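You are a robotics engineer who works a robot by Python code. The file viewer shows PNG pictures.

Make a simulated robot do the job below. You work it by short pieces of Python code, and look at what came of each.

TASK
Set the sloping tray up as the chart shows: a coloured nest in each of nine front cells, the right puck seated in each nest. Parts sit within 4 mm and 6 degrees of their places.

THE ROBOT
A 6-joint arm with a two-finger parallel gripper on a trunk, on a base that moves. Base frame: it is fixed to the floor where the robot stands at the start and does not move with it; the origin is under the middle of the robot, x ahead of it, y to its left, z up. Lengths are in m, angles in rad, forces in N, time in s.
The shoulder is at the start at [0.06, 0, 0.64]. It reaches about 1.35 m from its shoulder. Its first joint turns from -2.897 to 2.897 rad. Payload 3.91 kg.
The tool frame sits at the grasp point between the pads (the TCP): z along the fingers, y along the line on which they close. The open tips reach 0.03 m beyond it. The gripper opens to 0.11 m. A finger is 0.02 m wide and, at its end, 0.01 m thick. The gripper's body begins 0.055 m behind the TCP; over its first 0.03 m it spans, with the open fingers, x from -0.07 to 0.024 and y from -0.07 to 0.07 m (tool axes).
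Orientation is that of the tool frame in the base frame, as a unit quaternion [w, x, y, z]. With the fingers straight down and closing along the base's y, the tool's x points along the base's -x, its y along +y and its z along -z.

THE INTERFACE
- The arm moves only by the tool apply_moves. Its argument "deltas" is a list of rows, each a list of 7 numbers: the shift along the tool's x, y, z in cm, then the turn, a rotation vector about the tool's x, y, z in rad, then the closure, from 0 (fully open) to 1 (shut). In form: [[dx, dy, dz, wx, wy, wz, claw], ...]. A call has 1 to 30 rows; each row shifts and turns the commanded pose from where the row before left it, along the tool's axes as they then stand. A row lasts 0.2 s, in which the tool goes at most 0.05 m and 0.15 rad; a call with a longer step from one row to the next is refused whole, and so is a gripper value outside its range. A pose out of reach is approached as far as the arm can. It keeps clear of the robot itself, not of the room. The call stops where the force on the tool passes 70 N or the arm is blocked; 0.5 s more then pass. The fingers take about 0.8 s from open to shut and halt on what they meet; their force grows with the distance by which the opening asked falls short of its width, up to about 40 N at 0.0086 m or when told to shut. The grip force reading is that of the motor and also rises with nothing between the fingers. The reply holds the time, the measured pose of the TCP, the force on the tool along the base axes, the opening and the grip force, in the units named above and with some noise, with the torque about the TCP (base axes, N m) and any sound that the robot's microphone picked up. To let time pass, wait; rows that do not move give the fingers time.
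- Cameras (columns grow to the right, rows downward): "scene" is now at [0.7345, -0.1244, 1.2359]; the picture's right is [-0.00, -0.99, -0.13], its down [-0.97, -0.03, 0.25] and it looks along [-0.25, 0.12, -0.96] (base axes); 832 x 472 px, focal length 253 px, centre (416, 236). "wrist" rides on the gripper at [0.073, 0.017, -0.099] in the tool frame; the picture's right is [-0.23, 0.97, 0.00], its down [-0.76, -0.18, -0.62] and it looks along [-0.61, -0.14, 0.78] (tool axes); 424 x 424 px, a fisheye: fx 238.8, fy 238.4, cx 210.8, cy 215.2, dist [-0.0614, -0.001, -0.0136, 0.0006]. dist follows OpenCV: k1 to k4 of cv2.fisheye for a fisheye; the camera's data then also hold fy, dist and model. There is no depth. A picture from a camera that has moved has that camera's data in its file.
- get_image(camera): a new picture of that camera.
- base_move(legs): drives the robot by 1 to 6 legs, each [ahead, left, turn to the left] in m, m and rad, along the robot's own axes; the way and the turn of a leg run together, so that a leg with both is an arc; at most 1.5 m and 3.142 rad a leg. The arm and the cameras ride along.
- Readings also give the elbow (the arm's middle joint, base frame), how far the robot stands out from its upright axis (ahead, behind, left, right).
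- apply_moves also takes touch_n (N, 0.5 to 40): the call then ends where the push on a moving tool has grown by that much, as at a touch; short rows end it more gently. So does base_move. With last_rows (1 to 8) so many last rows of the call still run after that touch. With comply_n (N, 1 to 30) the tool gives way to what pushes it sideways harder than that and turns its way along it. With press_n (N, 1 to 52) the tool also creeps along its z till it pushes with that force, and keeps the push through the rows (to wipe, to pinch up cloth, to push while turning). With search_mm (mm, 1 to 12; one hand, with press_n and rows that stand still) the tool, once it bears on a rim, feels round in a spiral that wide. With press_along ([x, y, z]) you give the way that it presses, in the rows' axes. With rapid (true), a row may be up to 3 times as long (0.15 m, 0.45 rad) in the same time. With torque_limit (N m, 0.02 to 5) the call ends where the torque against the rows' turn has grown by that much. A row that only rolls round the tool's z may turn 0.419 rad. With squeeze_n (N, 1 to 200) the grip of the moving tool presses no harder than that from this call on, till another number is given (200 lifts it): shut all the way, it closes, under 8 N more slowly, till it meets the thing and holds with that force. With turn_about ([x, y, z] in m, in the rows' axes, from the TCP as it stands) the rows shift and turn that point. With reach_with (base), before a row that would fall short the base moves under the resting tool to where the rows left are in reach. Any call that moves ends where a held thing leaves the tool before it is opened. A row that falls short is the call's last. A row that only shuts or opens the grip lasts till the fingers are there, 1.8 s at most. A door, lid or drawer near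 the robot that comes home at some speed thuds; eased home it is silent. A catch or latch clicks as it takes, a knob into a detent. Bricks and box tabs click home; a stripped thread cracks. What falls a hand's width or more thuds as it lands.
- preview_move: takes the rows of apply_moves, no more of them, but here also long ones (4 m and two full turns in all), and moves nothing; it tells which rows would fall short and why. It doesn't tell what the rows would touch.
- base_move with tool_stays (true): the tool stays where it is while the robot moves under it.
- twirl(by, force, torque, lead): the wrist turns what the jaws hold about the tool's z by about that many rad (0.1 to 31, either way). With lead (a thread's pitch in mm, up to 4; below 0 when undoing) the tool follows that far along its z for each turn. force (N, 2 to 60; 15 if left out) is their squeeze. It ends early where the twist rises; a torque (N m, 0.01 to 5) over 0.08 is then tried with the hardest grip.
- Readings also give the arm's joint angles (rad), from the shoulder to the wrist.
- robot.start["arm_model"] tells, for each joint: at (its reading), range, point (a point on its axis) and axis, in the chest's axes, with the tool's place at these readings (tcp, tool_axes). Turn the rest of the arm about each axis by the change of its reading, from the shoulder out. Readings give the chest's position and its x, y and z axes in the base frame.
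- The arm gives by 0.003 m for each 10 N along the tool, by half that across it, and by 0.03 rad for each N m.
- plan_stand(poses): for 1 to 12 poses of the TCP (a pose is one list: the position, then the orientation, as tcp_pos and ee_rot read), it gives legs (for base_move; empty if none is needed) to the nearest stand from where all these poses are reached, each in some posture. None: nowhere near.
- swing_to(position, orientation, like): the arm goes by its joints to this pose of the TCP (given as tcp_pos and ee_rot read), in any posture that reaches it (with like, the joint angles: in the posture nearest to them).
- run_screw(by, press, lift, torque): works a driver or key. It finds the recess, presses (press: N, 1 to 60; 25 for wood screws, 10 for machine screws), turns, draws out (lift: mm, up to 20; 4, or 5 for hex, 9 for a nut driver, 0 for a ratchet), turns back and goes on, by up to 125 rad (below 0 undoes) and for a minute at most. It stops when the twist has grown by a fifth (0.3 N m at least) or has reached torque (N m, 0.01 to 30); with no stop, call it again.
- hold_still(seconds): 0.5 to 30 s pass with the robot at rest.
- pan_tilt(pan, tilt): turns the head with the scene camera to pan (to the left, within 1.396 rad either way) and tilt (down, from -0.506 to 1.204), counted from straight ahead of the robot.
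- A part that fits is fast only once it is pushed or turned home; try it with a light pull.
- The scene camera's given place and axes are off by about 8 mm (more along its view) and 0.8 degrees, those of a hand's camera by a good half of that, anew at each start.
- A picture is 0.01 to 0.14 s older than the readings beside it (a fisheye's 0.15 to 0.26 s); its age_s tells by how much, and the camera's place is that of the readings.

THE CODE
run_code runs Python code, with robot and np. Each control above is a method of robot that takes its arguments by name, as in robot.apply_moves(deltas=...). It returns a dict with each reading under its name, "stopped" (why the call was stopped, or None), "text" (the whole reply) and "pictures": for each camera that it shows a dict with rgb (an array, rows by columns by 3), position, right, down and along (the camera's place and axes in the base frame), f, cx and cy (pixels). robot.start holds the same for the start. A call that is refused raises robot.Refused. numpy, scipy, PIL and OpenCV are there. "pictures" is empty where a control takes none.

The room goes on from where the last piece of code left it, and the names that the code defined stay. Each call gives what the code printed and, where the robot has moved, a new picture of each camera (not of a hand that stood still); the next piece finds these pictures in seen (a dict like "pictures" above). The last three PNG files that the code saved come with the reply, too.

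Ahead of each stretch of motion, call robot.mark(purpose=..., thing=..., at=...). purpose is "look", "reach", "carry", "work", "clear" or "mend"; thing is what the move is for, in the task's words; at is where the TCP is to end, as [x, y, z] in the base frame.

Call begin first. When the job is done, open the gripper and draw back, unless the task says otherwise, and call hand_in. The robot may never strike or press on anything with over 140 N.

Request:
begin()

```text
The code runs in /workdir/runs/start0.
time: 0.0
tcp_pos: [0.651, -0.1376, 1.2081]
ee_rot: [-0.001, -0.001, 1.0, 0.0]
ft_force: [0.9, -0.7, 0.1]
torque: [0.01, -0.02, -0.01]
gripper_width: 0.1104
gripper_force: 0.2
joint angles: [0.23, 0.066, 0.0, 1.239, 0.0, 1.833, -0.23]
elbow: [0.1441, -0.0194, 1.2256]
robot x, y, heading: [-0.0024, -0.0013, -0.0]
stands out: [0.769, 0.305, 0.305, 0.305]
chest position: [0.0615, 0.0015, 0.6392]
chest axes: [[1.0, 0.0, -0.0032], [0.0, 1.0, 0.0005], [0.0032, -0.0005, 1.0]]
head pan, tilt: [0.129, 0.253]
at 0 s; pictures: scene, wrist
```

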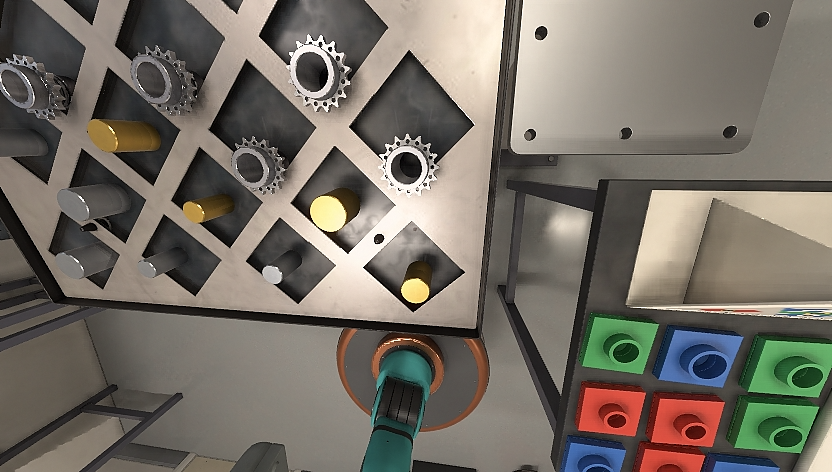

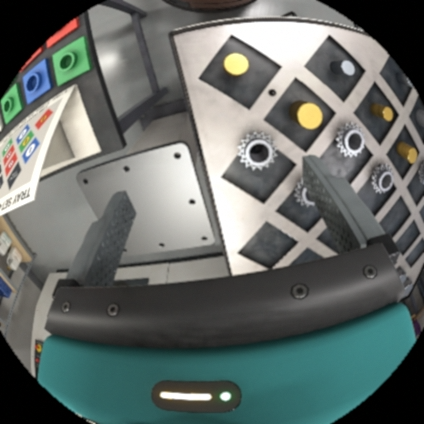

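```python
import pprint
for k,v in robot.start.items():
    if k=='pictures':
        for c,p in v.items():
            print(c,{kk:(vv if kk!='rgb' else vv.shape) for kk,vv in p.items()})
    else:
        print(k, v)
from PIL import Image
import os
print(os.getcwd(), os.listdir('.'))
Image.fromarray(robot.start['pictures']['scene']['rgb']).resize((1664,944),Image.LANCZOS).save('s0.png')
Image.fromarray(robot.start['pictures']['wrist']['rgb']).resize((1272,1272),Image.LANCZOS).save('w0.png')
```

```text
stopped None
text time: 0.0
tcp_pos: [0.651, -0.1376, 1.2081]
ee_rot: [-0.001, -0.001, 1.0, 0.0]
ft_force: [0.9, -0.7, 0.1]
torque: [0.01, -0.02, -0.01]
gripper_width: 0.1104
gripper_force: 0.2
joint angles: [0.23, 0.066, 0.0, 1.239, 0.0, 1.833, -0.23]
elbow: [0.1441, -0.0194, 1.2256]
robot x, y, heading: [-0.0024, -0.0013, -0.0]
stands out: [0.769, 0.305, 0.305, 0.305]
chest position: [0.0615, 0.0015, 0.6392]
chest axes: [[1.0, 0.0, -0.0032], [0.0, 1.0, 0.0005], [0.0032, -0.0005, 1.0]]
head pan, tilt: [0.129, 0.253]
time 0.0
tcp_pos [0.651, -0.1376, 1.2081]
ee_rot [-0.001, -0.001, 1.0, 0.0]
ft_force [0.9, -0.7, 0.1]
torque [0.01, -0.02, -0.01]
gripper_width 0.1104
gripper_force 0.2
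joint angles [0.23, 0.066, 0.0, 1.239, 0.0, 1.833, -0.23]
elbow [0.1441, -0.0194, 1.2256]
robot x, y, heading [-0.0024, -0.0013, -0.0]
stands out [0.769, 0.305, 0.305, 0.305]
chest position [0.0615, 0.0015, 0.6392]
chest axes [[1.0, 0.0, -0.0032], [0.0, 1.0, 0.0005], [0.0032, -0.0005, 1.0]]
head pan, tilt [0.129, 0.253]
scene {'position': array([ 0.7345, -0.1244,  1.2359]), 'right': array([-1.000e-04, -9.916e-01, -1.291e-01]), 'down': array([-0.9679, -0.0323,  0.2491]), 'along': array([-0.2512,  0.125 , -0.9598]), 'f': 253.1, 'cx': 416.0, 'cy': 236.0, 'age_s': 0.025, 'rgb': (472, 832, 3)}
wrist {'position': array([ 0.5765, -0.1205,  1.3067]), 'right': array([2.277e-01, 9.738e-01, 1.000e-04]), 'down': array([ 0.762 , -0.1783,  0.6226]), 'along': array([ 0.6062, -0.1417, -0.7825]), 'f': 238.8, 'cx': 210.8, 'cy': 215.2, 'fy': 238.4, 'dist': array([-0.0614, -0.001 , -0.0136,  0.0006]), 'model': 'fisheye', 'age_s': 0.161, 'rgb': (424, 424, 3)}
arm_model {'at': [0.22969, 0.06702, 0.0, 1.23883, 0.00035, 1.83329, -0.22969], 'range': [[-2.86234, 2.86234], [-1.46608, 2.05949], [0.0, 0.0], [0.03491, 2.56563], [-2.86234, 2.86234], [-2.00713, 2.00713], [-3.00197, 3.00197]], 'point': [[-0.0016, 0.0003, -0.1493], [-0.002, 0.0003, 0.0007], [0.009, -0.0023, 0.1782], [0.0797, -0.0189, 0.5894], [0.2322, -0.0546, 0.6803], [0.5816, -0.1363, 0.7789], [0.5819, -0.1364, 0.7089]], 'axis': [[0.0032, -0.0005, -1.0], [0.2277, 0.9737, 0.0002], [0.0, 0.0, 0.0], [0.2277, 0.9737, 0.0002], [0.9389, -0.2196, 0.2649], [0.2276, 0.9737, 0.0005], [0.0055, -0.0008, -1.0]], 'slides': [False, False, False, False, False, False, False], 'tcp': [0.5827, -0.1365, 0.5739], 'tool_axes': [[-1.0, 0.0, -0.0055], [0.0, 1.0, -0.0008], [0.0055, -0.0008, -1.0]]}
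/workdir/runs/start0 ['now.json', '.link', '.new', '.mark', '.shown', 'printed.txt', 'pics']
at 0 s; pictures: s0.png, w0.png
```

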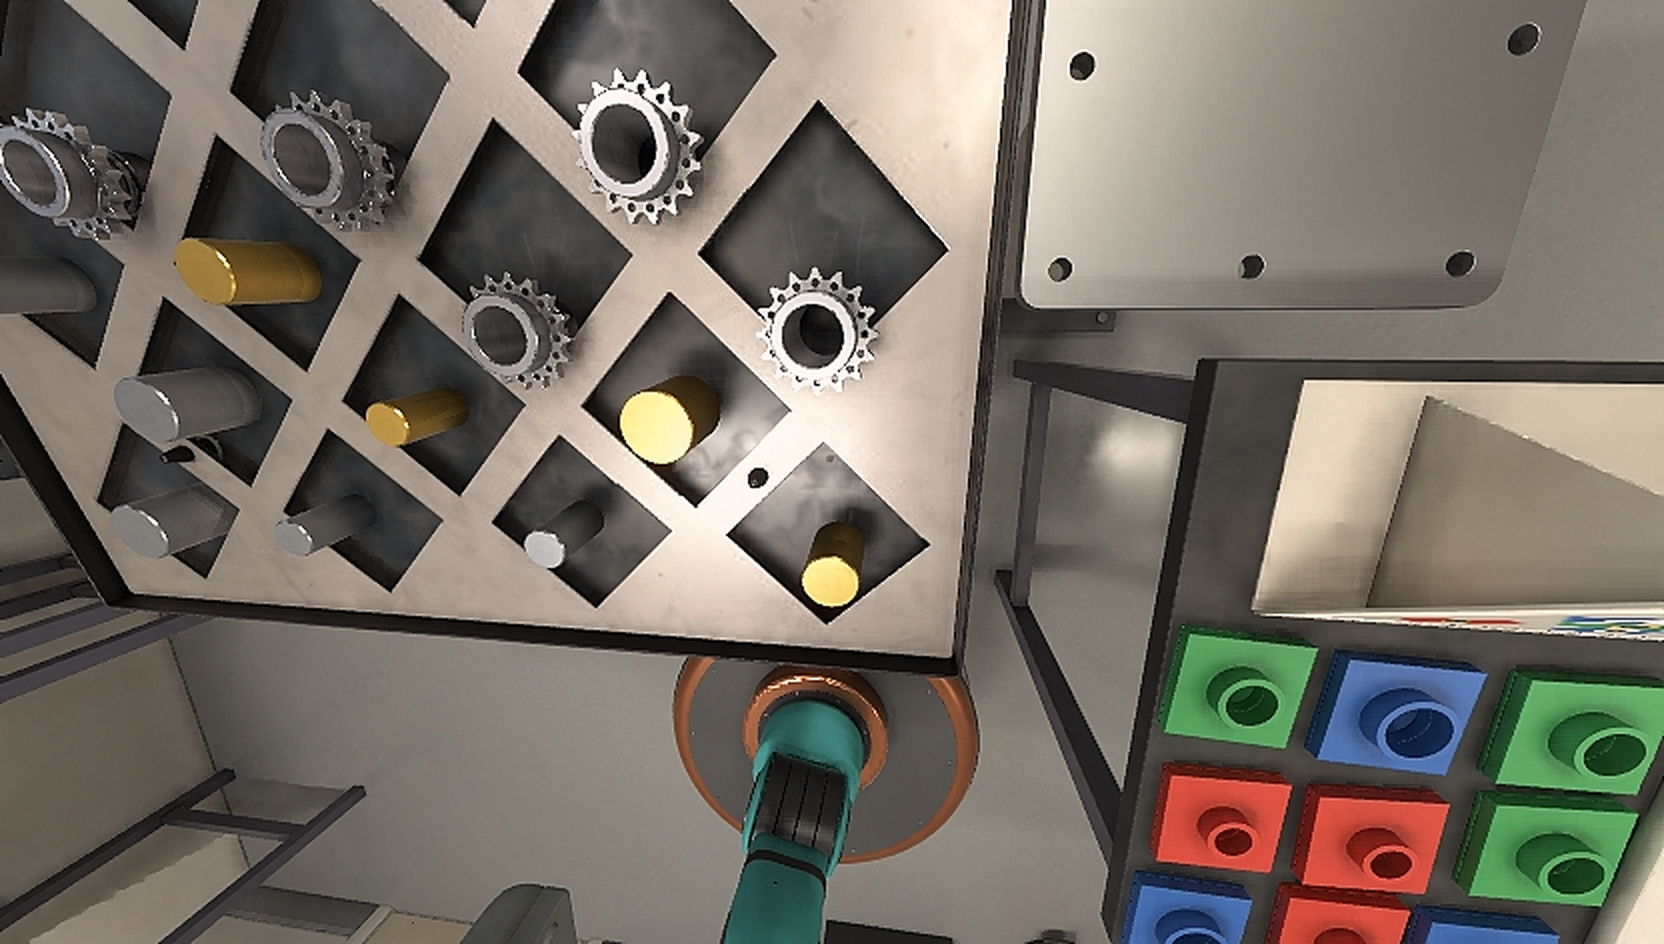

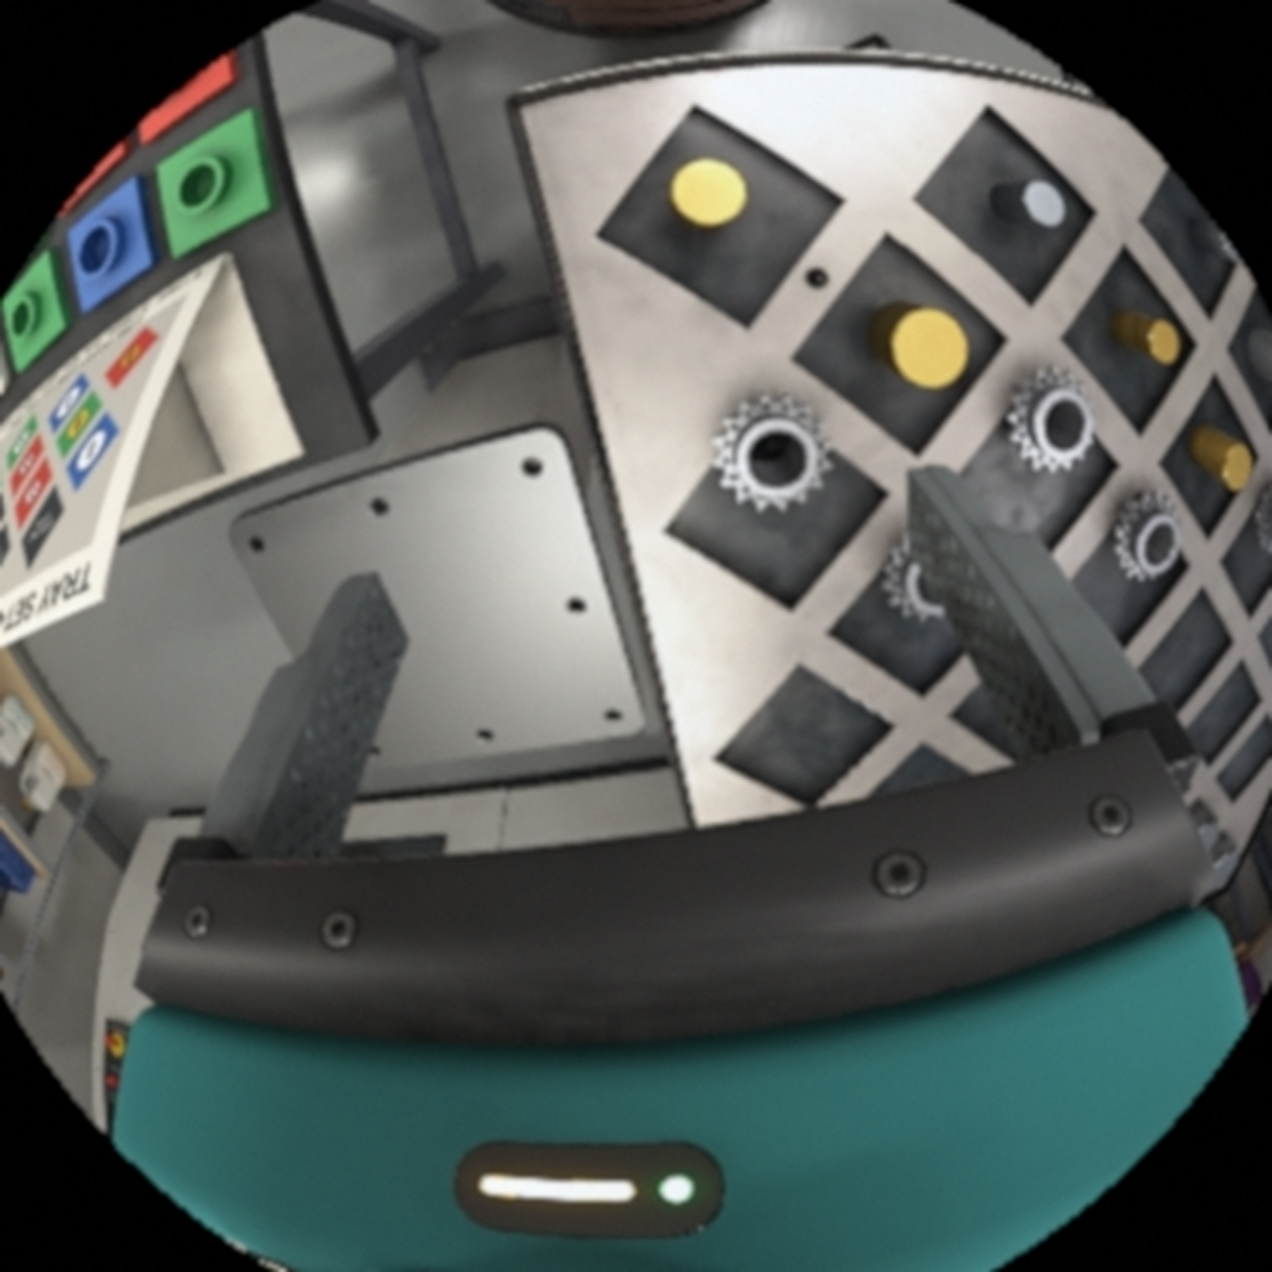

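```python
import cv2, numpy as np
from scipy.spatial.transform import Rotation as Rot
np.set_printoptions(precision=4,suppress=True,linewidth=160)
def Rcam(p): return np.stack([p['right'],p['down'],p['along']],1)
def ray_c(p,uv):
    uv=np.atleast_2d(np.array(uv,float))
    if p.get('model')=='fisheye':
        x=(uv[:,0]-p['cx'])/p['f']; y=(uv[:,1]-p['cy'])/p['fy']
        td=np.hypot(x,y); th=td.copy(); k=p['dist']
        for _ in range(20):
            f=th*(1+k[0]*th**2+k[1]*th**4+k[2]*th**6+k[3]*th**8)-td
            df=1+3*k[0]*th**2+5*k[1]*th**4+7*k[2]*th**6+9*k[3]*th**8
            th-=f/df
        s=np.sin(th)/np.maximum(td,1e-9)
        d=np.stack([x*s,y*s,np.cos(th)],1)
    else:
        d=np.stack([(uv[:,0]-p['cx'])/p['f'],(uv[:,1]-p['cy'])/p['f'],np.ones(len(uv))],1)
        d/=np.linalg.norm(d,axis=1)[:,None]
    return d
def ray(p,uv): return ray_c(p,uv)@Rcam(p).T
def proj_c(p,c):
    if p.get('model')=='fisheye':
        r=np.hypot(c[:,0],c[:,1]); th=np.arctan2(r,c[:,2]); k=p['dist']
        td=th*(1+k[0]*th**2+k[1]*th**4+k[2]*th**6+k[3]*th**8)
        s=td/np.maximum(r,1e-12)
        return np.stack([p['cx']+p['f']*c[:,0]*s,p['cy']+p['fy']*c[:,1]*s],1)
    return np.stack([p['cx']+p['f']*c[:,0]/c[:,2],p['cy']+p['f']*c[:,1]/c[:,2]],1)
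def proj(p,X):
    X=np.atleast_2d(np.array(X,float))
    return proj_c(p,(X-p['position'])@Rcam(p))
def tri(obs):
    A=np.zeros((3,3));b=np.zeros(3)
    for p,uv in obs:
        d=ray(p,uv)[0];M=np.eye(3)-np.outer(d,d);A+=M;b+=M@p['position']
    X=np.linalg.solve(A,b)
    return X,[float(np.linalg.norm(proj(p,X)[0]-uv)) for p,uv in obs]
S0=robot.start['pictures']['scene'];W0=robot.start['pictures']['wrist']
pairs={'c1 front':((829,624),(695,105)),'c1 right':((930,544),(598,234)),'c1 back':((824,442),(750,327)),'c1 left':((726,534),(845,201)),
'c2 front':((597,607),(988,106)),'c2 right':((671,530),(915,199)),'c2 back':((561,435),(1032,305)),'c2 left':((492,522),(1096,212)),
'hole':((758,478),(817,277)),'g right':((948,250),(667,530)),'g back':((819,100),(792,609)),'g left':((698,254),(887,493)),
'puck1':((831,580),(709,192)),'puck5':((657,427),(928,347)),'puck2':((545,548),(1043,203)),
'green fl':((1183,627),(272,207)),'green':((1160,733),(252,110)),'greencollar':((1252,702),(203,183)),'cartcorner':((1200,360),(377,440)),'plate':((1060,268),(532,467)),'traycorner':((962,675),(510,98))}
for k,(a,b) in pairs.items():
    X,e=tri([(S0,(np.array(a)+.5)/2-.5),(W0,(np.array(b)+.5)/3-.5)]);print(k,X,np.round(e,1))
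print(os.listdir('pics'))
```

```text
c1 front [ 0.5373 -0.0791  0.9137] [0.5 0.5]
c1 right [ 0.6035 -0.1471  0.9155] [0.9 0.7]
c1 back [ 0.6724 -0.0781  0.9232] [0.1 0.1]
c1 left [ 0.6056 -0.0104  0.9209] [0.8 0.7]
c2 front [0.5403 0.0959 0.9174] [0.3 0.2]
c2 right [0.6061 0.0311 0.9195] [0.1 0.1]
c2 back [0.6733 0.0995 0.9264] [0.4 0.3]
c2 left [0.6072 0.1641 0.9237] [1.1 0.7]
hole [ 0.6481 -0.036   0.9267] [0.6 0.5]
g right [ 0.7815 -0.148   0.9377] [0.2 0.1]
g back [ 0.8528 -0.0802  0.9421] [1.1 0.6]
g left [ 0.7811 -0.0122  0.9423] [2.1 1.2]
puck1 [ 0.5902 -0.0863  0.9497] [0.1 0.1]
puck5 [0.6861 0.0123 0.9612] [1.3 0.9]
puck2 [0.6032 0.1008 0.9541] [1.1 0.8]
green fl [ 0.5013 -0.3684  0.8211] [0.3 0.1]
green [ 0.4138 -0.3525  0.8444] [0.1 0.1]
greencollar [ 0.4529 -0.4103  0.8464] [3.1 1.8]
cartcorner [ 0.7202 -0.3611  0.7953] [2.2 1.1]
plate [ 0.7937 -0.2567  0.7602] [0.9 0.6]
traycorner [ 0.5092 -0.1721  0.9208] [1.6 1.4]
['001_scene.png', '000_scene.png', '000_wrist.json', '000_scene.json', '001_wrist.json', '001_wrist.png', '000_wrist.png', '001_scene.json']
at 0 s; pictures: none, as the robot has not moved
```

```python
robot.mark(purpose='look',thing='nests and chart on the cart',at=list(robot.start['tcp_pos']))
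r=robot.pan_tilt(pan=-0.75,tilt=0.5)
print(r['text'])
S1=robot.get_image(camera='scene')['pictures']['scene']
print({k:v for k,v in S1.items() if k!='rgb'})
Image.fromarray(S1['rgb']).resize((1664,944),Image.LANCZOS).save('s1.png')
```

```text
time: 1.6
tcp_pos: [0.6512, -0.1373, 1.2078]
ee_rot: [-0.001, -0.001, 1.0, 0.0]
ft_force: [-0.4, -0.2, 0.4]
torque: [-0.04, -0.02, 0.0]
gripper_width: 0.1104
gripper_force: 0.0
joint angles: [0.229, 0.068, 0.0, 1.239, 0.0, 1.834, -0.229]
elbow: [0.1441, -0.0194, 1.2256]
robot x, y, heading: [-0.0024, -0.0013, -0.0]
stands out: [0.762, 0.305, 0.305, 0.305]
chest position: [0.0615, 0.0015, 0.6392]
chest axes: [[1.0, 0.0, -0.0032], [0.0, 1.0, 0.0005], [0.0032, -0.0005, 1.0]]
head pan, tilt: [-0.75, 0.501]
{'position': array([ 0.7095, -0.2058,  1.265 ]), 'right': array([ 0.0013, -0.7315,  0.6818]), 'down': array([-0.8765,  0.3274,  0.3529]), 'along': array([-0.4814, -0.5981, -0.6407]), 'f': 253.1, 'cx': 416.0, 'cy': 236.0, 'age_s': 0.023}
at 2 s; pictures: scene, wrist, s1.png
```

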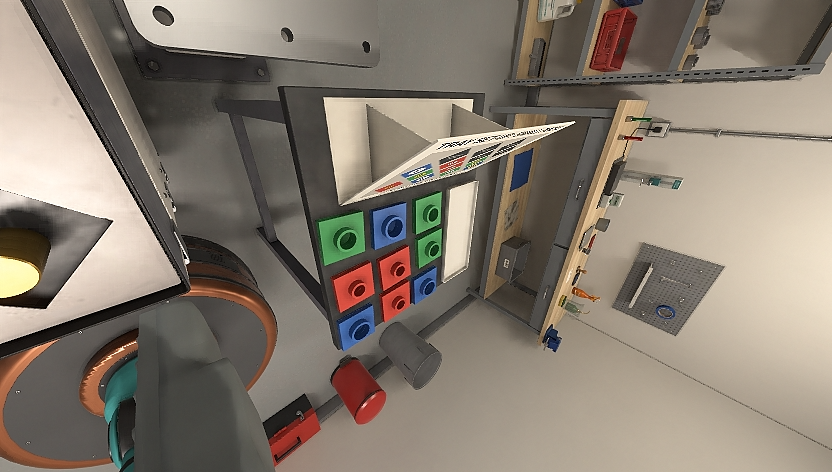

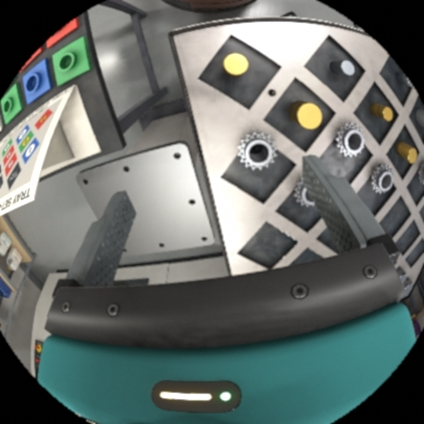

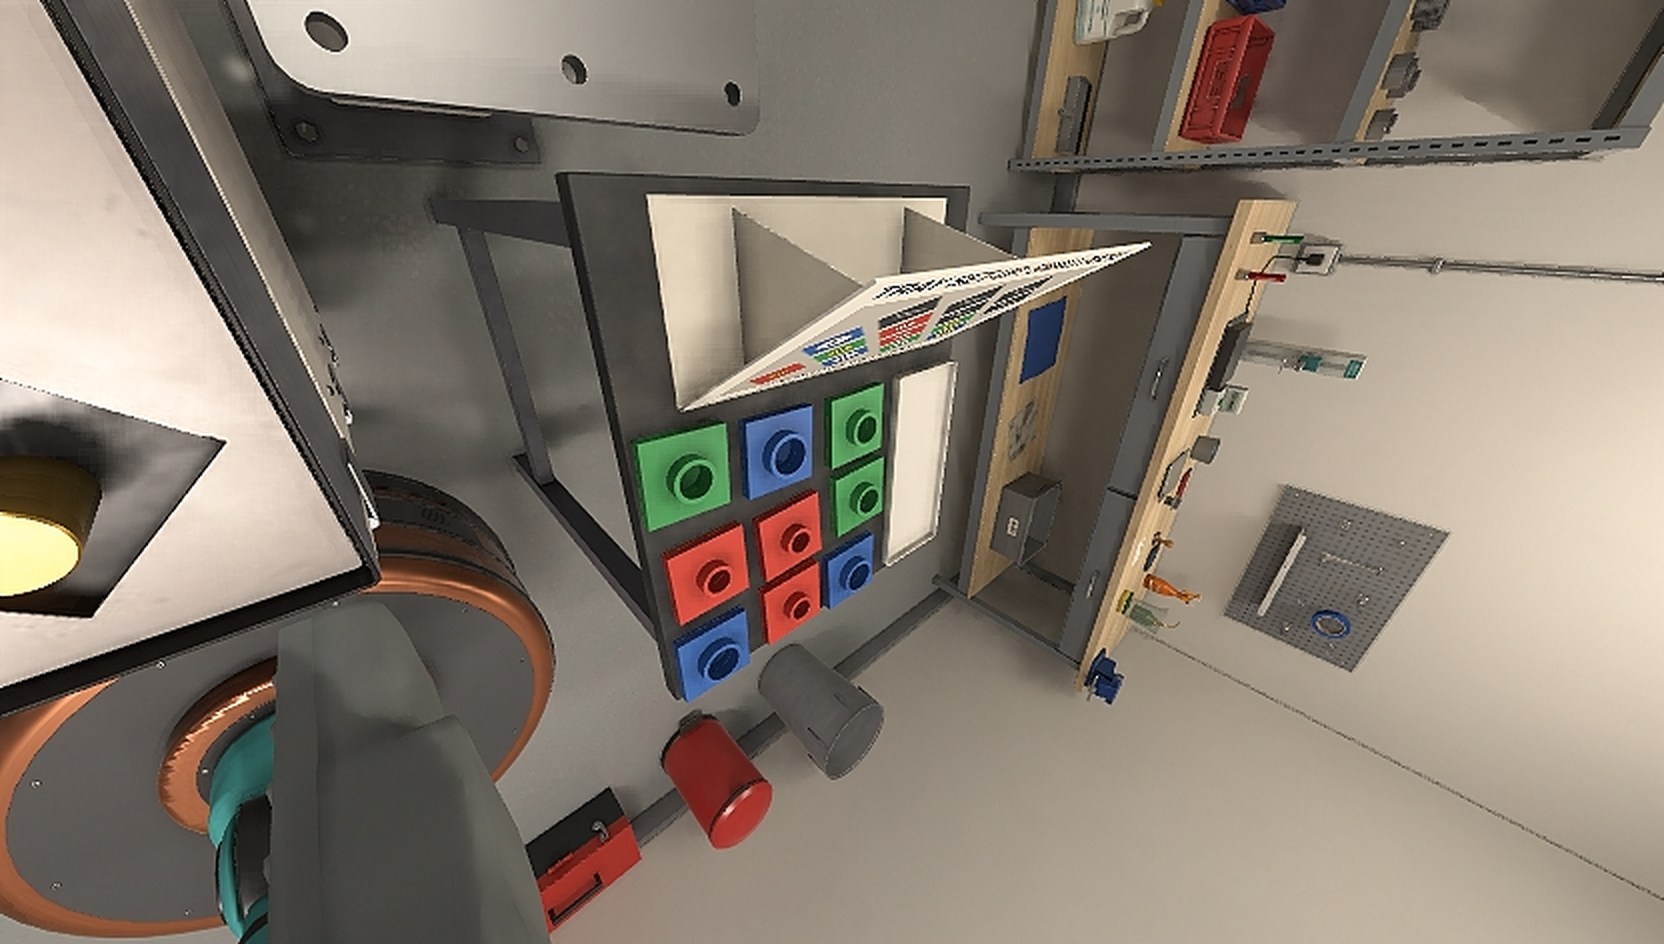

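```python
def crop(p,x0,y0,x1,y1,s,name):
    im=Image.fromarray(p['rgb'][y0:y1,x0:x1]).resize(((x1-x0)*s,(y1-y0)*s),Image.BICUBIC); im.save(name); return im
crop(S1,320,105,600,225,6,'a.png')
crop(W0,0,60,110,230,7,'b.png')
src=np.float32([[877,280],[1150,243],[948,358],[683,410]])/2
dst=np.float32([[0,0],[1200,0],[1200,900],[0,900]])
H=cv2.getPerspectiveTransform(src,dst)
Image.fromarray(cv2.warpPerspective(S1['rgb'],H,(1200,900),flags=cv2.INTER_CUBIC)).save('c.png')
```

```text
at 2 s; pictures: a.png, b.png, c.png
```

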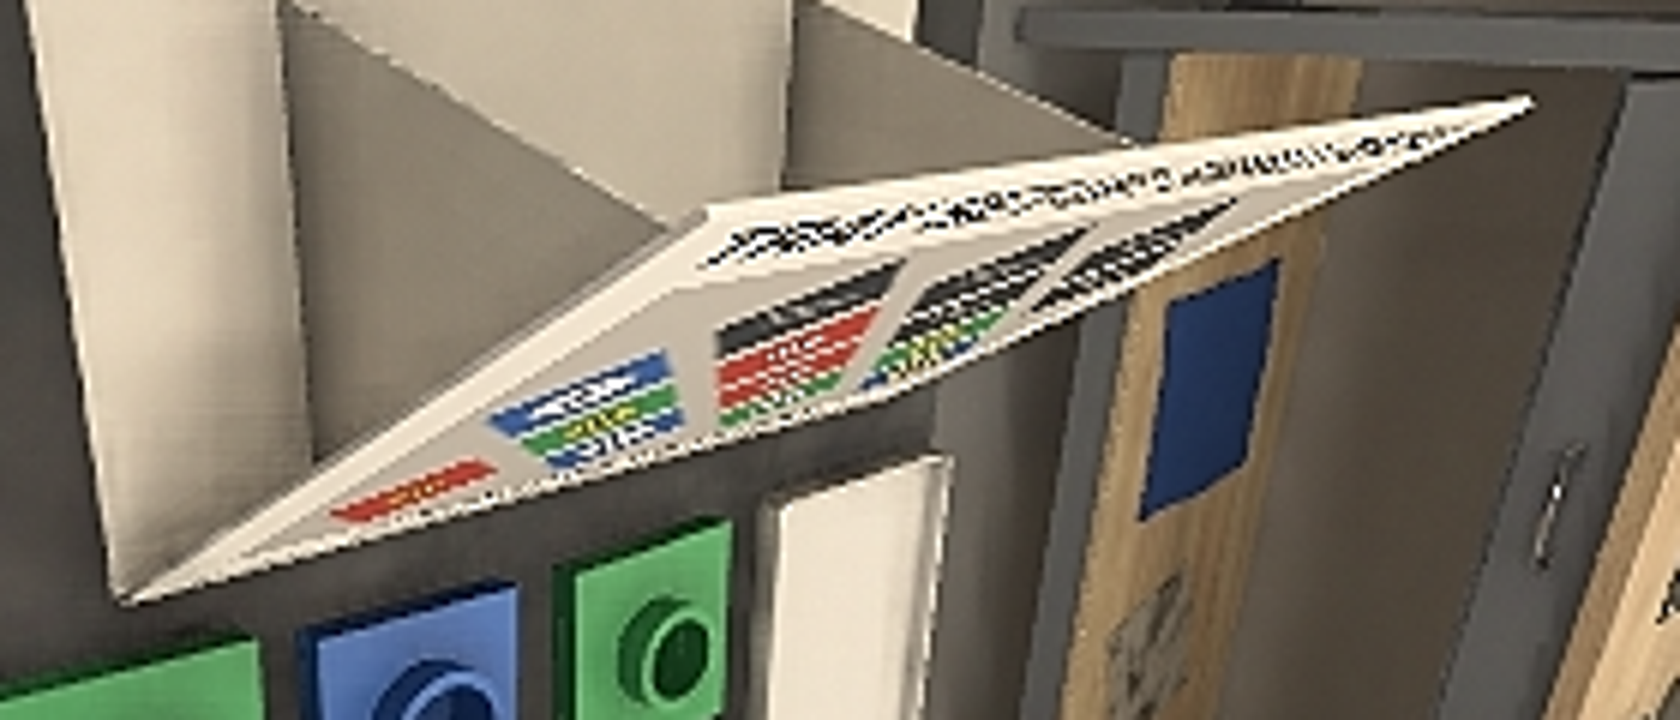

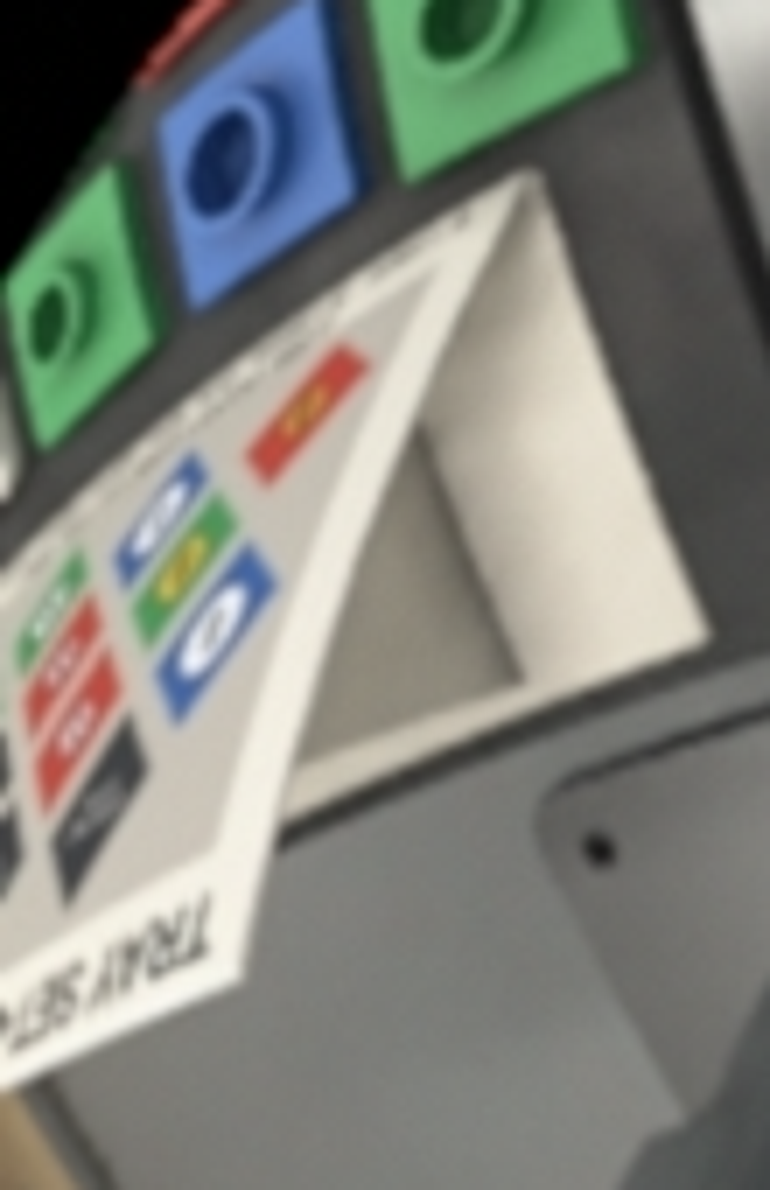

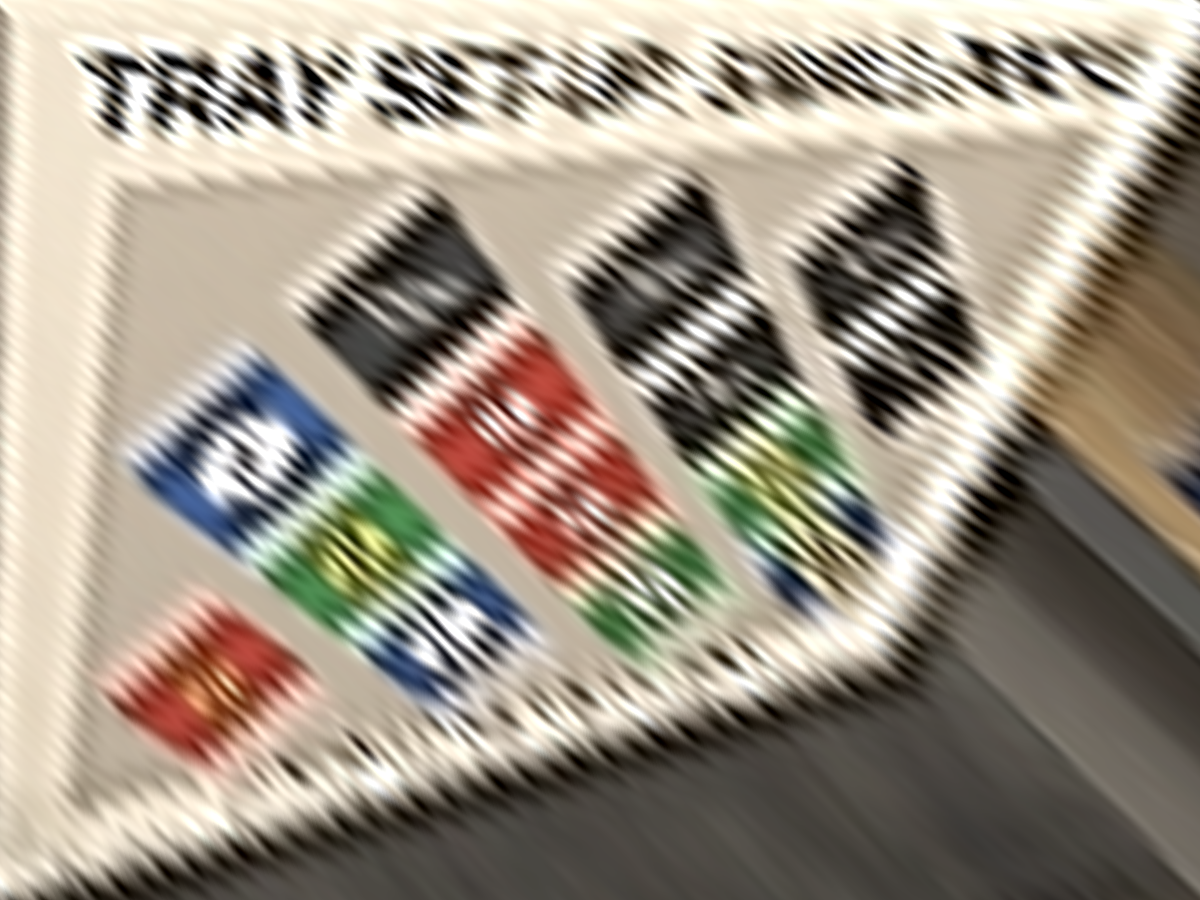

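```python
robot.mark(purpose='look',thing='sloping tray and pucks',at=list(robot.start['tcp_pos']))
r=robot.pan_tilt(pan=0.7,tilt=0.05)
print(r['text'])
S2=robot.get_image(camera='scene')['pictures']['scene']
print({k:v for k,v in S2.items() if k!='rgb'})
Image.fromarray(S2['rgb']).resize((1664,944),Image.LANCZOS).save('s2.png')
```

```text
time: 3.6
tcp_pos: [0.6512, -0.1373, 1.2078]
ee_rot: [-0.001, -0.001, 1.0, 0.0]
ft_force: [-0.4, 1.4, -0.3]
torque: [-0.04, 0.0, -0.01]
gripper_width: 0.1104
gripper_force: 0.1
joint angles: [0.229, 0.068, 0.0, 1.239, 0.0, 1.834, -0.229]
elbow: [0.1441, -0.0194, 1.2256]
robot x, y, heading: [-0.0024, -0.0013, -0.0]
stands out: [0.774, 0.305, 0.305, 0.305]
chest position: [0.0615, 0.0015, 0.6392]
chest axes: [[1.0, 0.0, -0.0032], [0.0, 1.0, 0.0005], [0.0032, -0.0005, 1.0]]
head pan, tilt: [0.702, 0.049]
{'position': array([ 0.7557, -0.0718,  1.2606]), 'right': array([-0.0012, -0.7634, -0.6459]), 'down': array([-0.9987, -0.0321,  0.0398]), 'along': array([-0.0511,  0.6451, -0.7624]), 'f': 253.1, 'cx': 416.0, 'cy': 236.0, 'age_s': 0.035}
at 4 s; pictures: scene, wrist, s2.png
```

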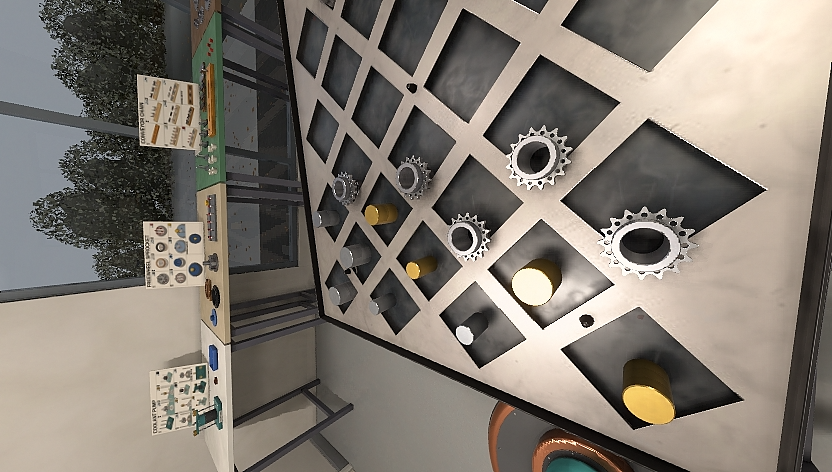

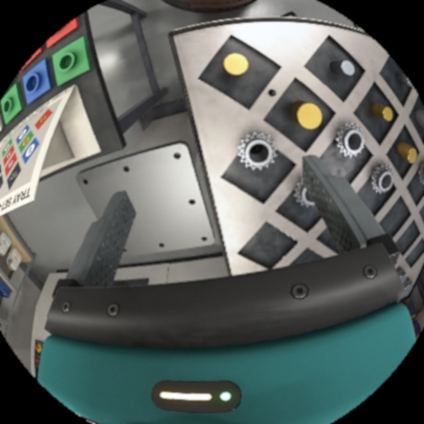

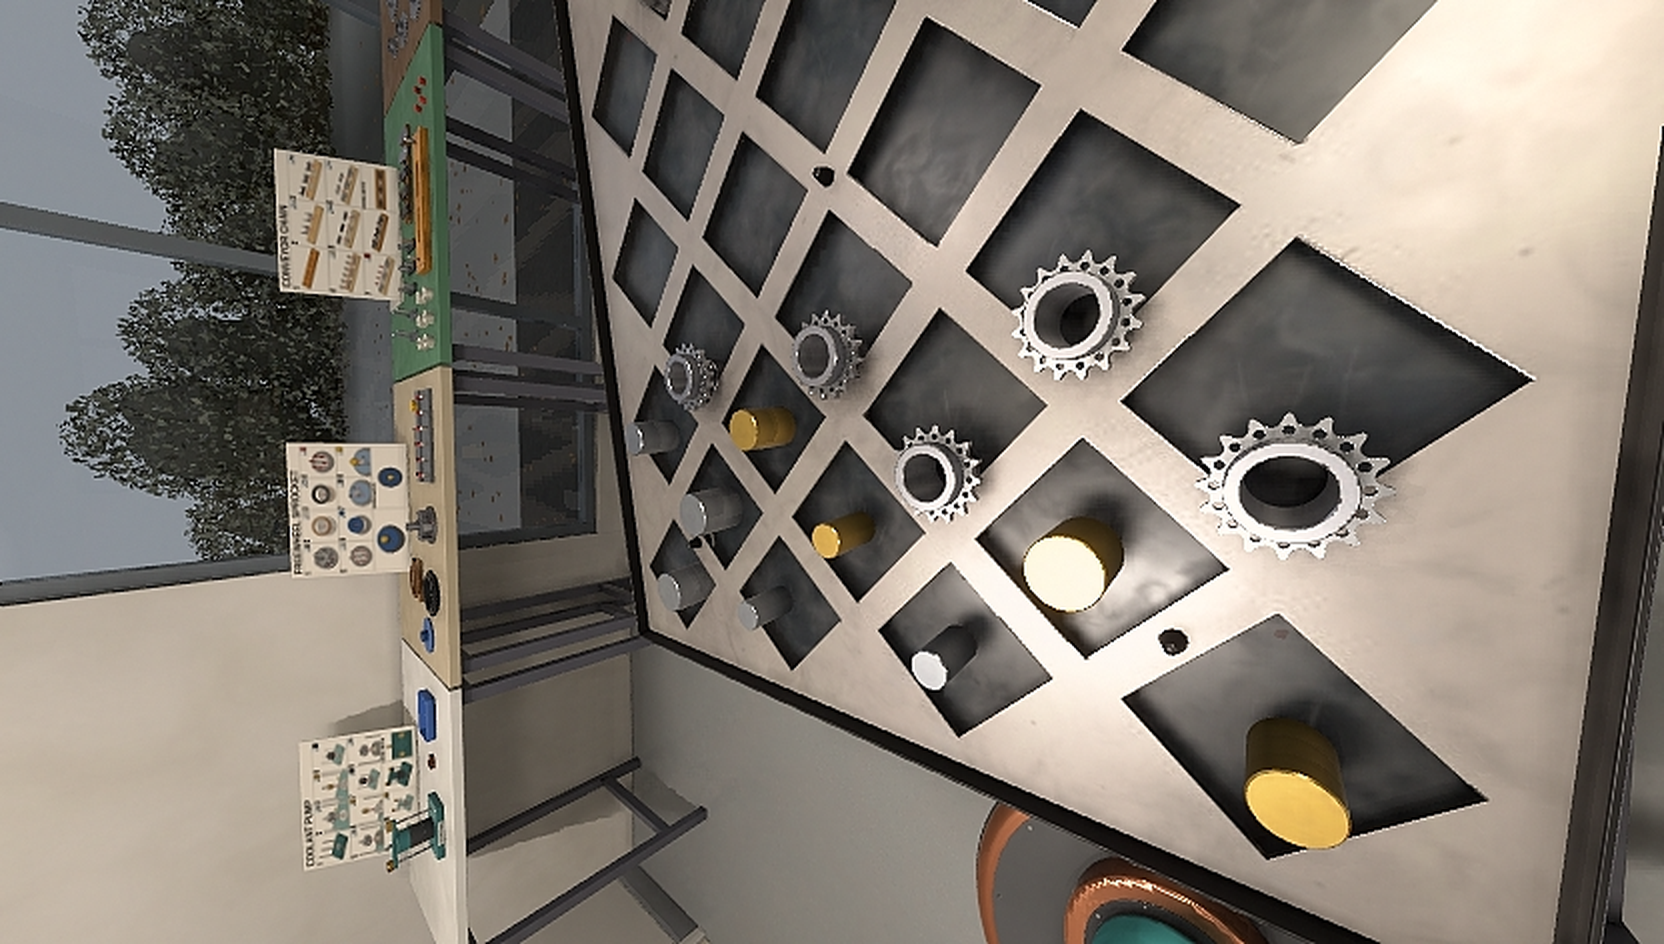

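```python
from scipy.optimize import least_squares
# cell index (col in half pitches from the right, row): name -> (u,v)
cells={'A3':(0,0),'A2':(2,0),'A1':(4,0),'A0':(6,0),'B2':(1,1),'B1':(3,1),'B0':(5,1),'C3':(0,2),'C2':(2,2),'C1':(4,2),'C0':(6,2),'D2':(1,3),'D1':(3,3),'D0':(5,3),'E3':(0,4),'E2':(2,4),'E1':(4,4),'E0':(6,4)}
cor={'f':(-1,0),'b':(1,0),'l':(0,1),'r':(0,-1)}
def tray_R(t): return Rot.from_rotvec(t[3:6]).as_matrix()
def tray_pt(t,cell,dx=0,dy=0,dz=0):
    u,v=cells[cell]
    return t[:3]+tray_R(t)@np.array([v*t[6]+dx,u*t[7]+dy,dz])
def corner(t,cell,c): return tray_pt(t,cell,cor[c][0]*t[8],cor[c][1]*t[8])
o0={'A3':dict(f=(829,624),r=(930,544),b=(824,442),l=(726,534)),'A2':dict(f=(597,607),r=(671,530),b=(561,435),l=(492,522)),
'A1':dict(f=(391,591),r=(443,520),b=(329,429)),'A0':dict(f=(207,577),r=(238,513),l=(97,501)),
'B2':dict(f=(697,506),r=(791,411),b=(670,292),l=(582,406)),'B1':dict(f=(460,495),r=(525,405),b=(400,295),l=(343,401)),'B0':dict(f=(251,485),r=(292,400),b=(164,297)),
'C3':dict(r=(948,250),b=(819,100),l=(698,254)),'C2':dict(r=(633,255),b=(493,118),l=(417,258)),'C1':dict(f=(306,371),r=(360,260),b=(216,135)),'C0':dict(f=(95,367),r=(123,264)),'D2':dict(r=(776,55),l=(519,70)),'D1':dict(r=(450,74),l=(231,88))}
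o2={'A3':dict(f=(1268,859),r=(1488,800),b=(1279,614),l=(1124,696)),'A2':dict(f=(961,737),r=(1052,679),b=(951,563),l=(879,629)),'A1':dict(f=(794,670),r=(840,623)),
'B2':dict(f=(1087,658),r=(1228,569),b=(1084,438),l=(976,539)),'B1':dict(f=(859,602),b=(846,441),l=(793,517)),'C3':dict(r=(1534,379),b=(1298,238),l=(1122,402)),'C2':dict(r=(1047,405),b=(941,308),l=(864,413)),
'D2':dict(r=(1240,205),b=(1081,110),l=(967,272)),'D1':dict(r=(911,279),b=(829,211),l=(776,319)),'C1':dict(f=(775,493),b=(761,346)),'E2':dict(f=(937,246),r=(1040,85),b=(927,17),l=(847,180)),'E0':dict(f=(650,327),b=(636,199),l=(613,266))}
ow={'A3':dict(f=(695,105),r=(598,234),b=(750,327),l=(845,201)),'A2':dict(f=(988,106),r=(915,199),b=(1032,305),l=(1096,212)),'B2':dict(f=(887,233),r=(793,357),b=(917,455),l=(1007,340)),'B1':dict(f=(1125,244),r=(1061,337),b=(1140,436),l=(1196,345)),'C3':dict(r=(667,530),b=(792,609),l=(887,493)),'D2':dict(r=(829,633),b=(922,695)),'E3':dict(f=(799,664),r=(715,758),l=(896,725))}
obs=[]
for p,o,s in((S0,o0,2),(S2,o2,2),(W0,ow,3)):
    for c,d in o.items():
        for k,uv in d.items(): obs.append((p,c,k,(np.array(uv)+.5)/s-.5))
def adj(p,e):
    q=dict(p);R=Rcam(p);q['position']=p['position']+R@e[:3];R2=R@Rot.from_rotvec(e[3:6]).as_matrix()
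    q['right'],q['down'],q['along']=R2.T;return q
def res(x):
    t=x[:9];r=[]
    for p,c,k,uv in obs:
        q=adj(p,x[15:21] if 'model' in p else x[9:15])
        r+=list((proj(q,corner(t,c,k))[0]-uv)/0.5)
    r+=list(x[9:12]/0.005)+list(x[12:15]/0.008)+list(x[15:18]/0.003)+list(x[18:21]/0.005)
    return np.array(r)
x0=np.r_[0.605,-0.079,0.918,0,-0.1,0,0.089,0.089,0.068,np.zeros(12)]
f=least_squares(res,x0);print(f.x,np.sqrt(np.mean(f.fun**2))*.5)
T=f.x[:9].copy();eS=f.x[9:15].copy();eW=f.x[15:21].copy()
def onplane(p,uv,P0,n):
    d=ray(p,uv);s=((P0-p['position'])@n)/(d@n);return p['position']+d*s[:,None]
def rectify(p,P0,R,xr,yr,res_=0.0005):
    # image: up = +x, left = +y of frame R
    xs=np.arange(xr[1],xr[0],-res_);ys=np.arange(yr[1],yr[0],-res_)
    Xg,Yg=np.meshgrid(xs,ys,indexing='ij')
    P=P0+Xg.reshape(-1,1)*R[:,0]+Yg.reshape(-1,1)*R[:,1]
    uv=proj(p,P).astype(np.float32).reshape(len(xs),len(ys),2)
    return cv2.remap(p['rgb'],uv[...,0],uv[...,1],cv2.INTER_CUBIC)
R=tray_R(T)
for p,nm in((S0,'a.png'),(S2,'b.png')):
    Image.fromarray(rectify(adj(p,eS),T[:3]+R[:,2]*0.04,R,(-0.1,0.35),(-0.1,0.65))).save(nm)
```

```text
[ 0.6055 -0.0781  0.9164  0.0015 -0.1244 -0.0006  0.0889  0.0889  0.0685 -0.0007  0.002   0.0042  0.0099  0.0008 -0.0046 -0.0001  0.0007  0.0007 -0.0008
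  0.0066 -0.008 ] 0.6931634727073167
at 4 s; pictures: a.png, b.png
```

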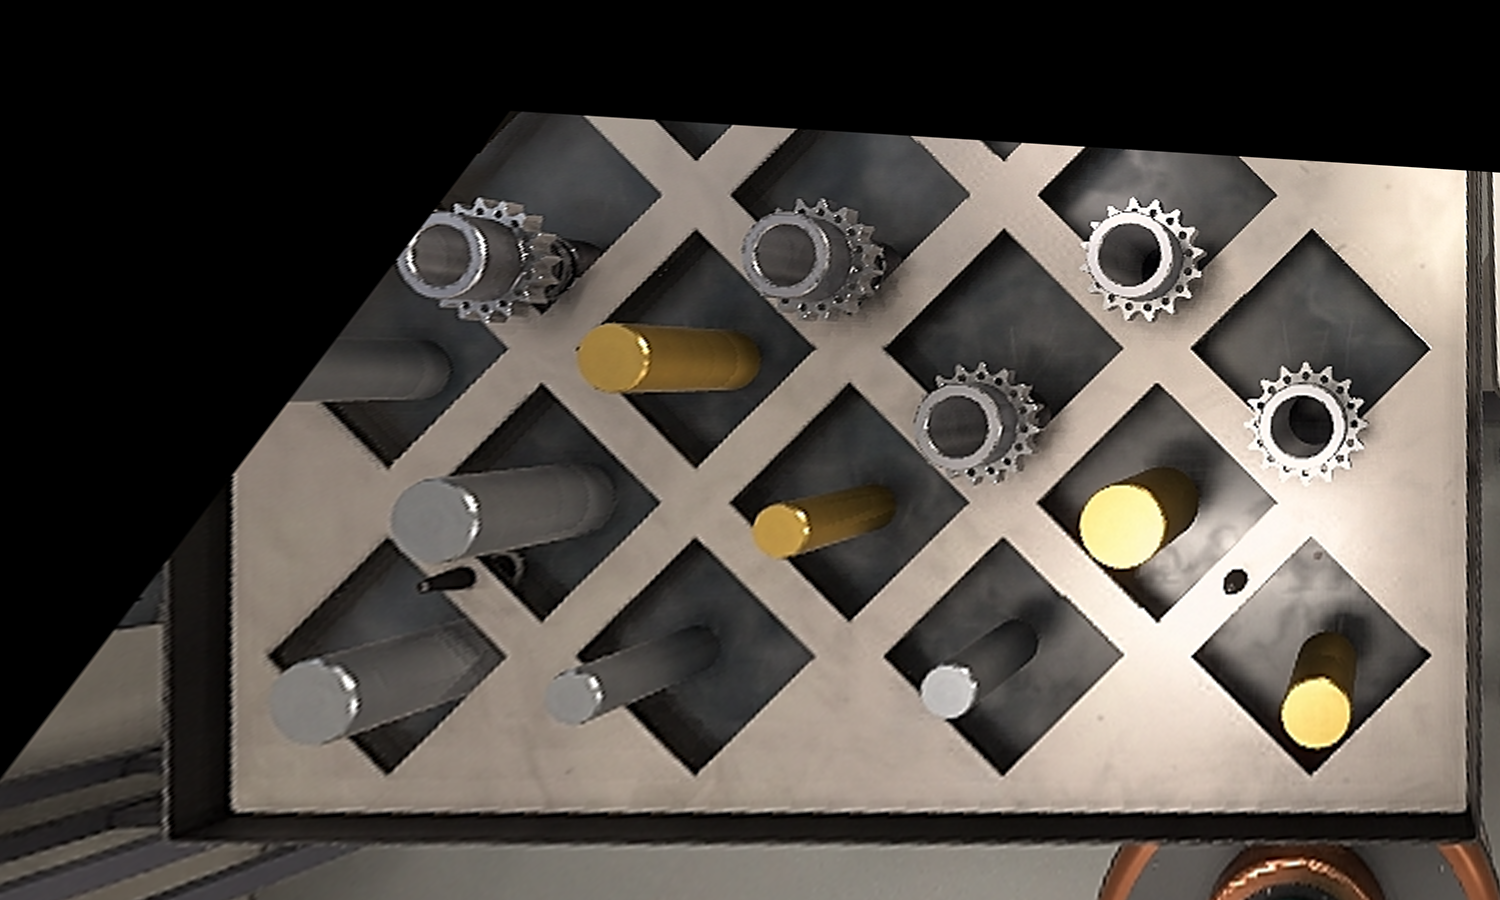

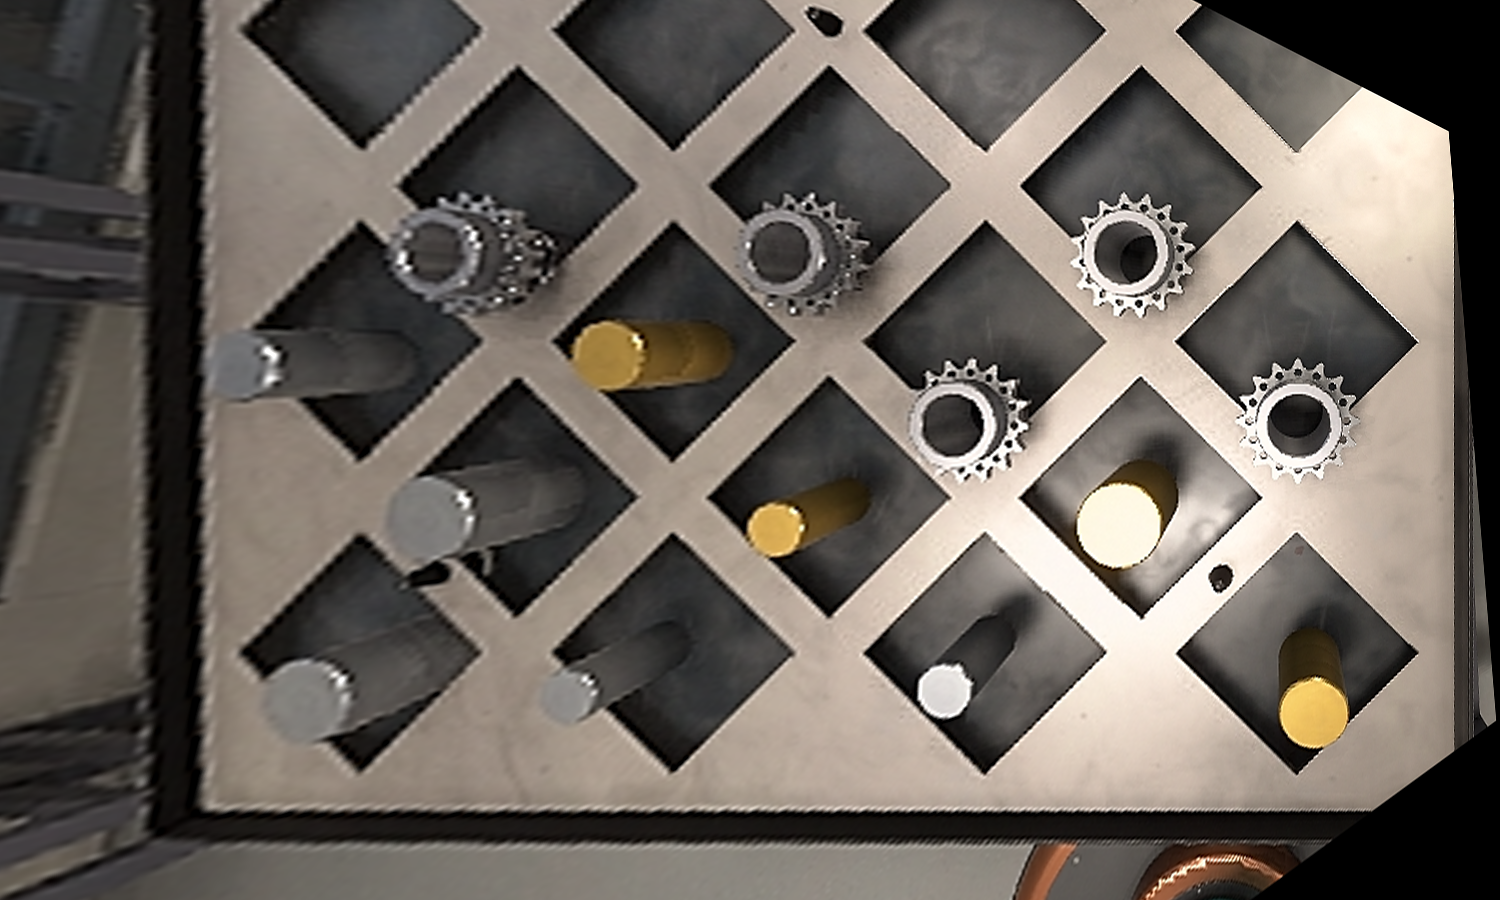

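```python
a0=adj(S0,eS);a1=adj(S1,eS);aw=adj(W0,eW)
def u2(a): return (np.array(a)+.5)/2-.5
def u3(a): return (np.array(a)+.5)/3-.5
L={'cart far-left':[(a0,u2((1200,360))),(a1,u2((557,173))),(aw,u3((377,440)))],
'chart foot L':[(a0,u2((1253,610))),(a1,u2((680,410))),(aw,u3((228,253)))],
'chart top L':[(a1,u2((877,280))),(aw,u3((103,603)))],
'stand back L':[(a0,u2((1304,380))),(a1,u2((647,195))),(aw,u3((304,453)))],
'g1 collar':[(a0,u2((1252,703))),(a1,u2((690,482))),(aw,u3((203,183)))],
'b1 collar':[(a0,u2((1418,732))),(a1,u2((789,456))),(aw,u3((98,250)))],
'g2 collar':[(a0,u2((1616,751))),(a1,u2((865,428))),(aw,u3((22,318)))],
'g1 corner fl':[(a0,u2((1186,626))),(a1,u2((636,441))),(aw,u3((271,207)))],
'g1 corner fr':[(a0,u2((1317,647))),(a1,u2((724,423))),(aw,u3((175,259)))],
'g1 corner nl':[(a0,u2((1165,734))),(a1,u2((648,531))),(aw,u3((252,110)))],
'g1 corner nr':[(a0,u2((1284,749))),(a1,u2((733,508))),(aw,u3((157,166)))],
}
for k,o in L.items():
    X,e=tri(o);print(k,X,np.round(e,1))
Image.fromarray(rectify(a1,np.array([0,0,0.835]),np.eye(3),(0.1,0.75),(-0.95,-0.25),0.0006)).save('a.png')
Image.fromarray(rectify(a0,np.array([0,0,0.835]),np.eye(3),(0.1,0.75),(-0.95,-0.25),0.0006)).save('b.png')
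```

```text
cart far-left [ 0.7227 -0.3558  0.8009] [2.9 0.5 1.7]
chart foot L [ 0.5226 -0.4188  0.8156] [1.1 0.5 0.9]
chart top L [ 0.6696 -0.4134  1.0773] [1.8 1. ]
stand back L [ 0.709  -0.4165  0.8171] [0.8 0.5 0.6]
g1 collar [ 0.4594 -0.405   0.8489] [2.2 1.6 0.7]
b1 collar [ 0.4479 -0.5256  0.8499] [0.1 0.4 0.2]
g2 collar [ 0.4414 -0.6612  0.8431] [1.5 1.  0.4]
g1 corner fl [ 0.5047 -0.3699  0.8172] [1.1 0.6 1.1]
g1 corner fr [ 0.5034 -0.4568  0.8336] [0.9 0.8 1. ]
g1 corner nl [ 0.4156 -0.3569  0.837 ] [0.5 0.8 0.5]
g1 corner nr [ 0.4074 -0.4517  0.8374] [2.9 1.5 0.6]
at 4 s; pictures: a.png, b.png
```

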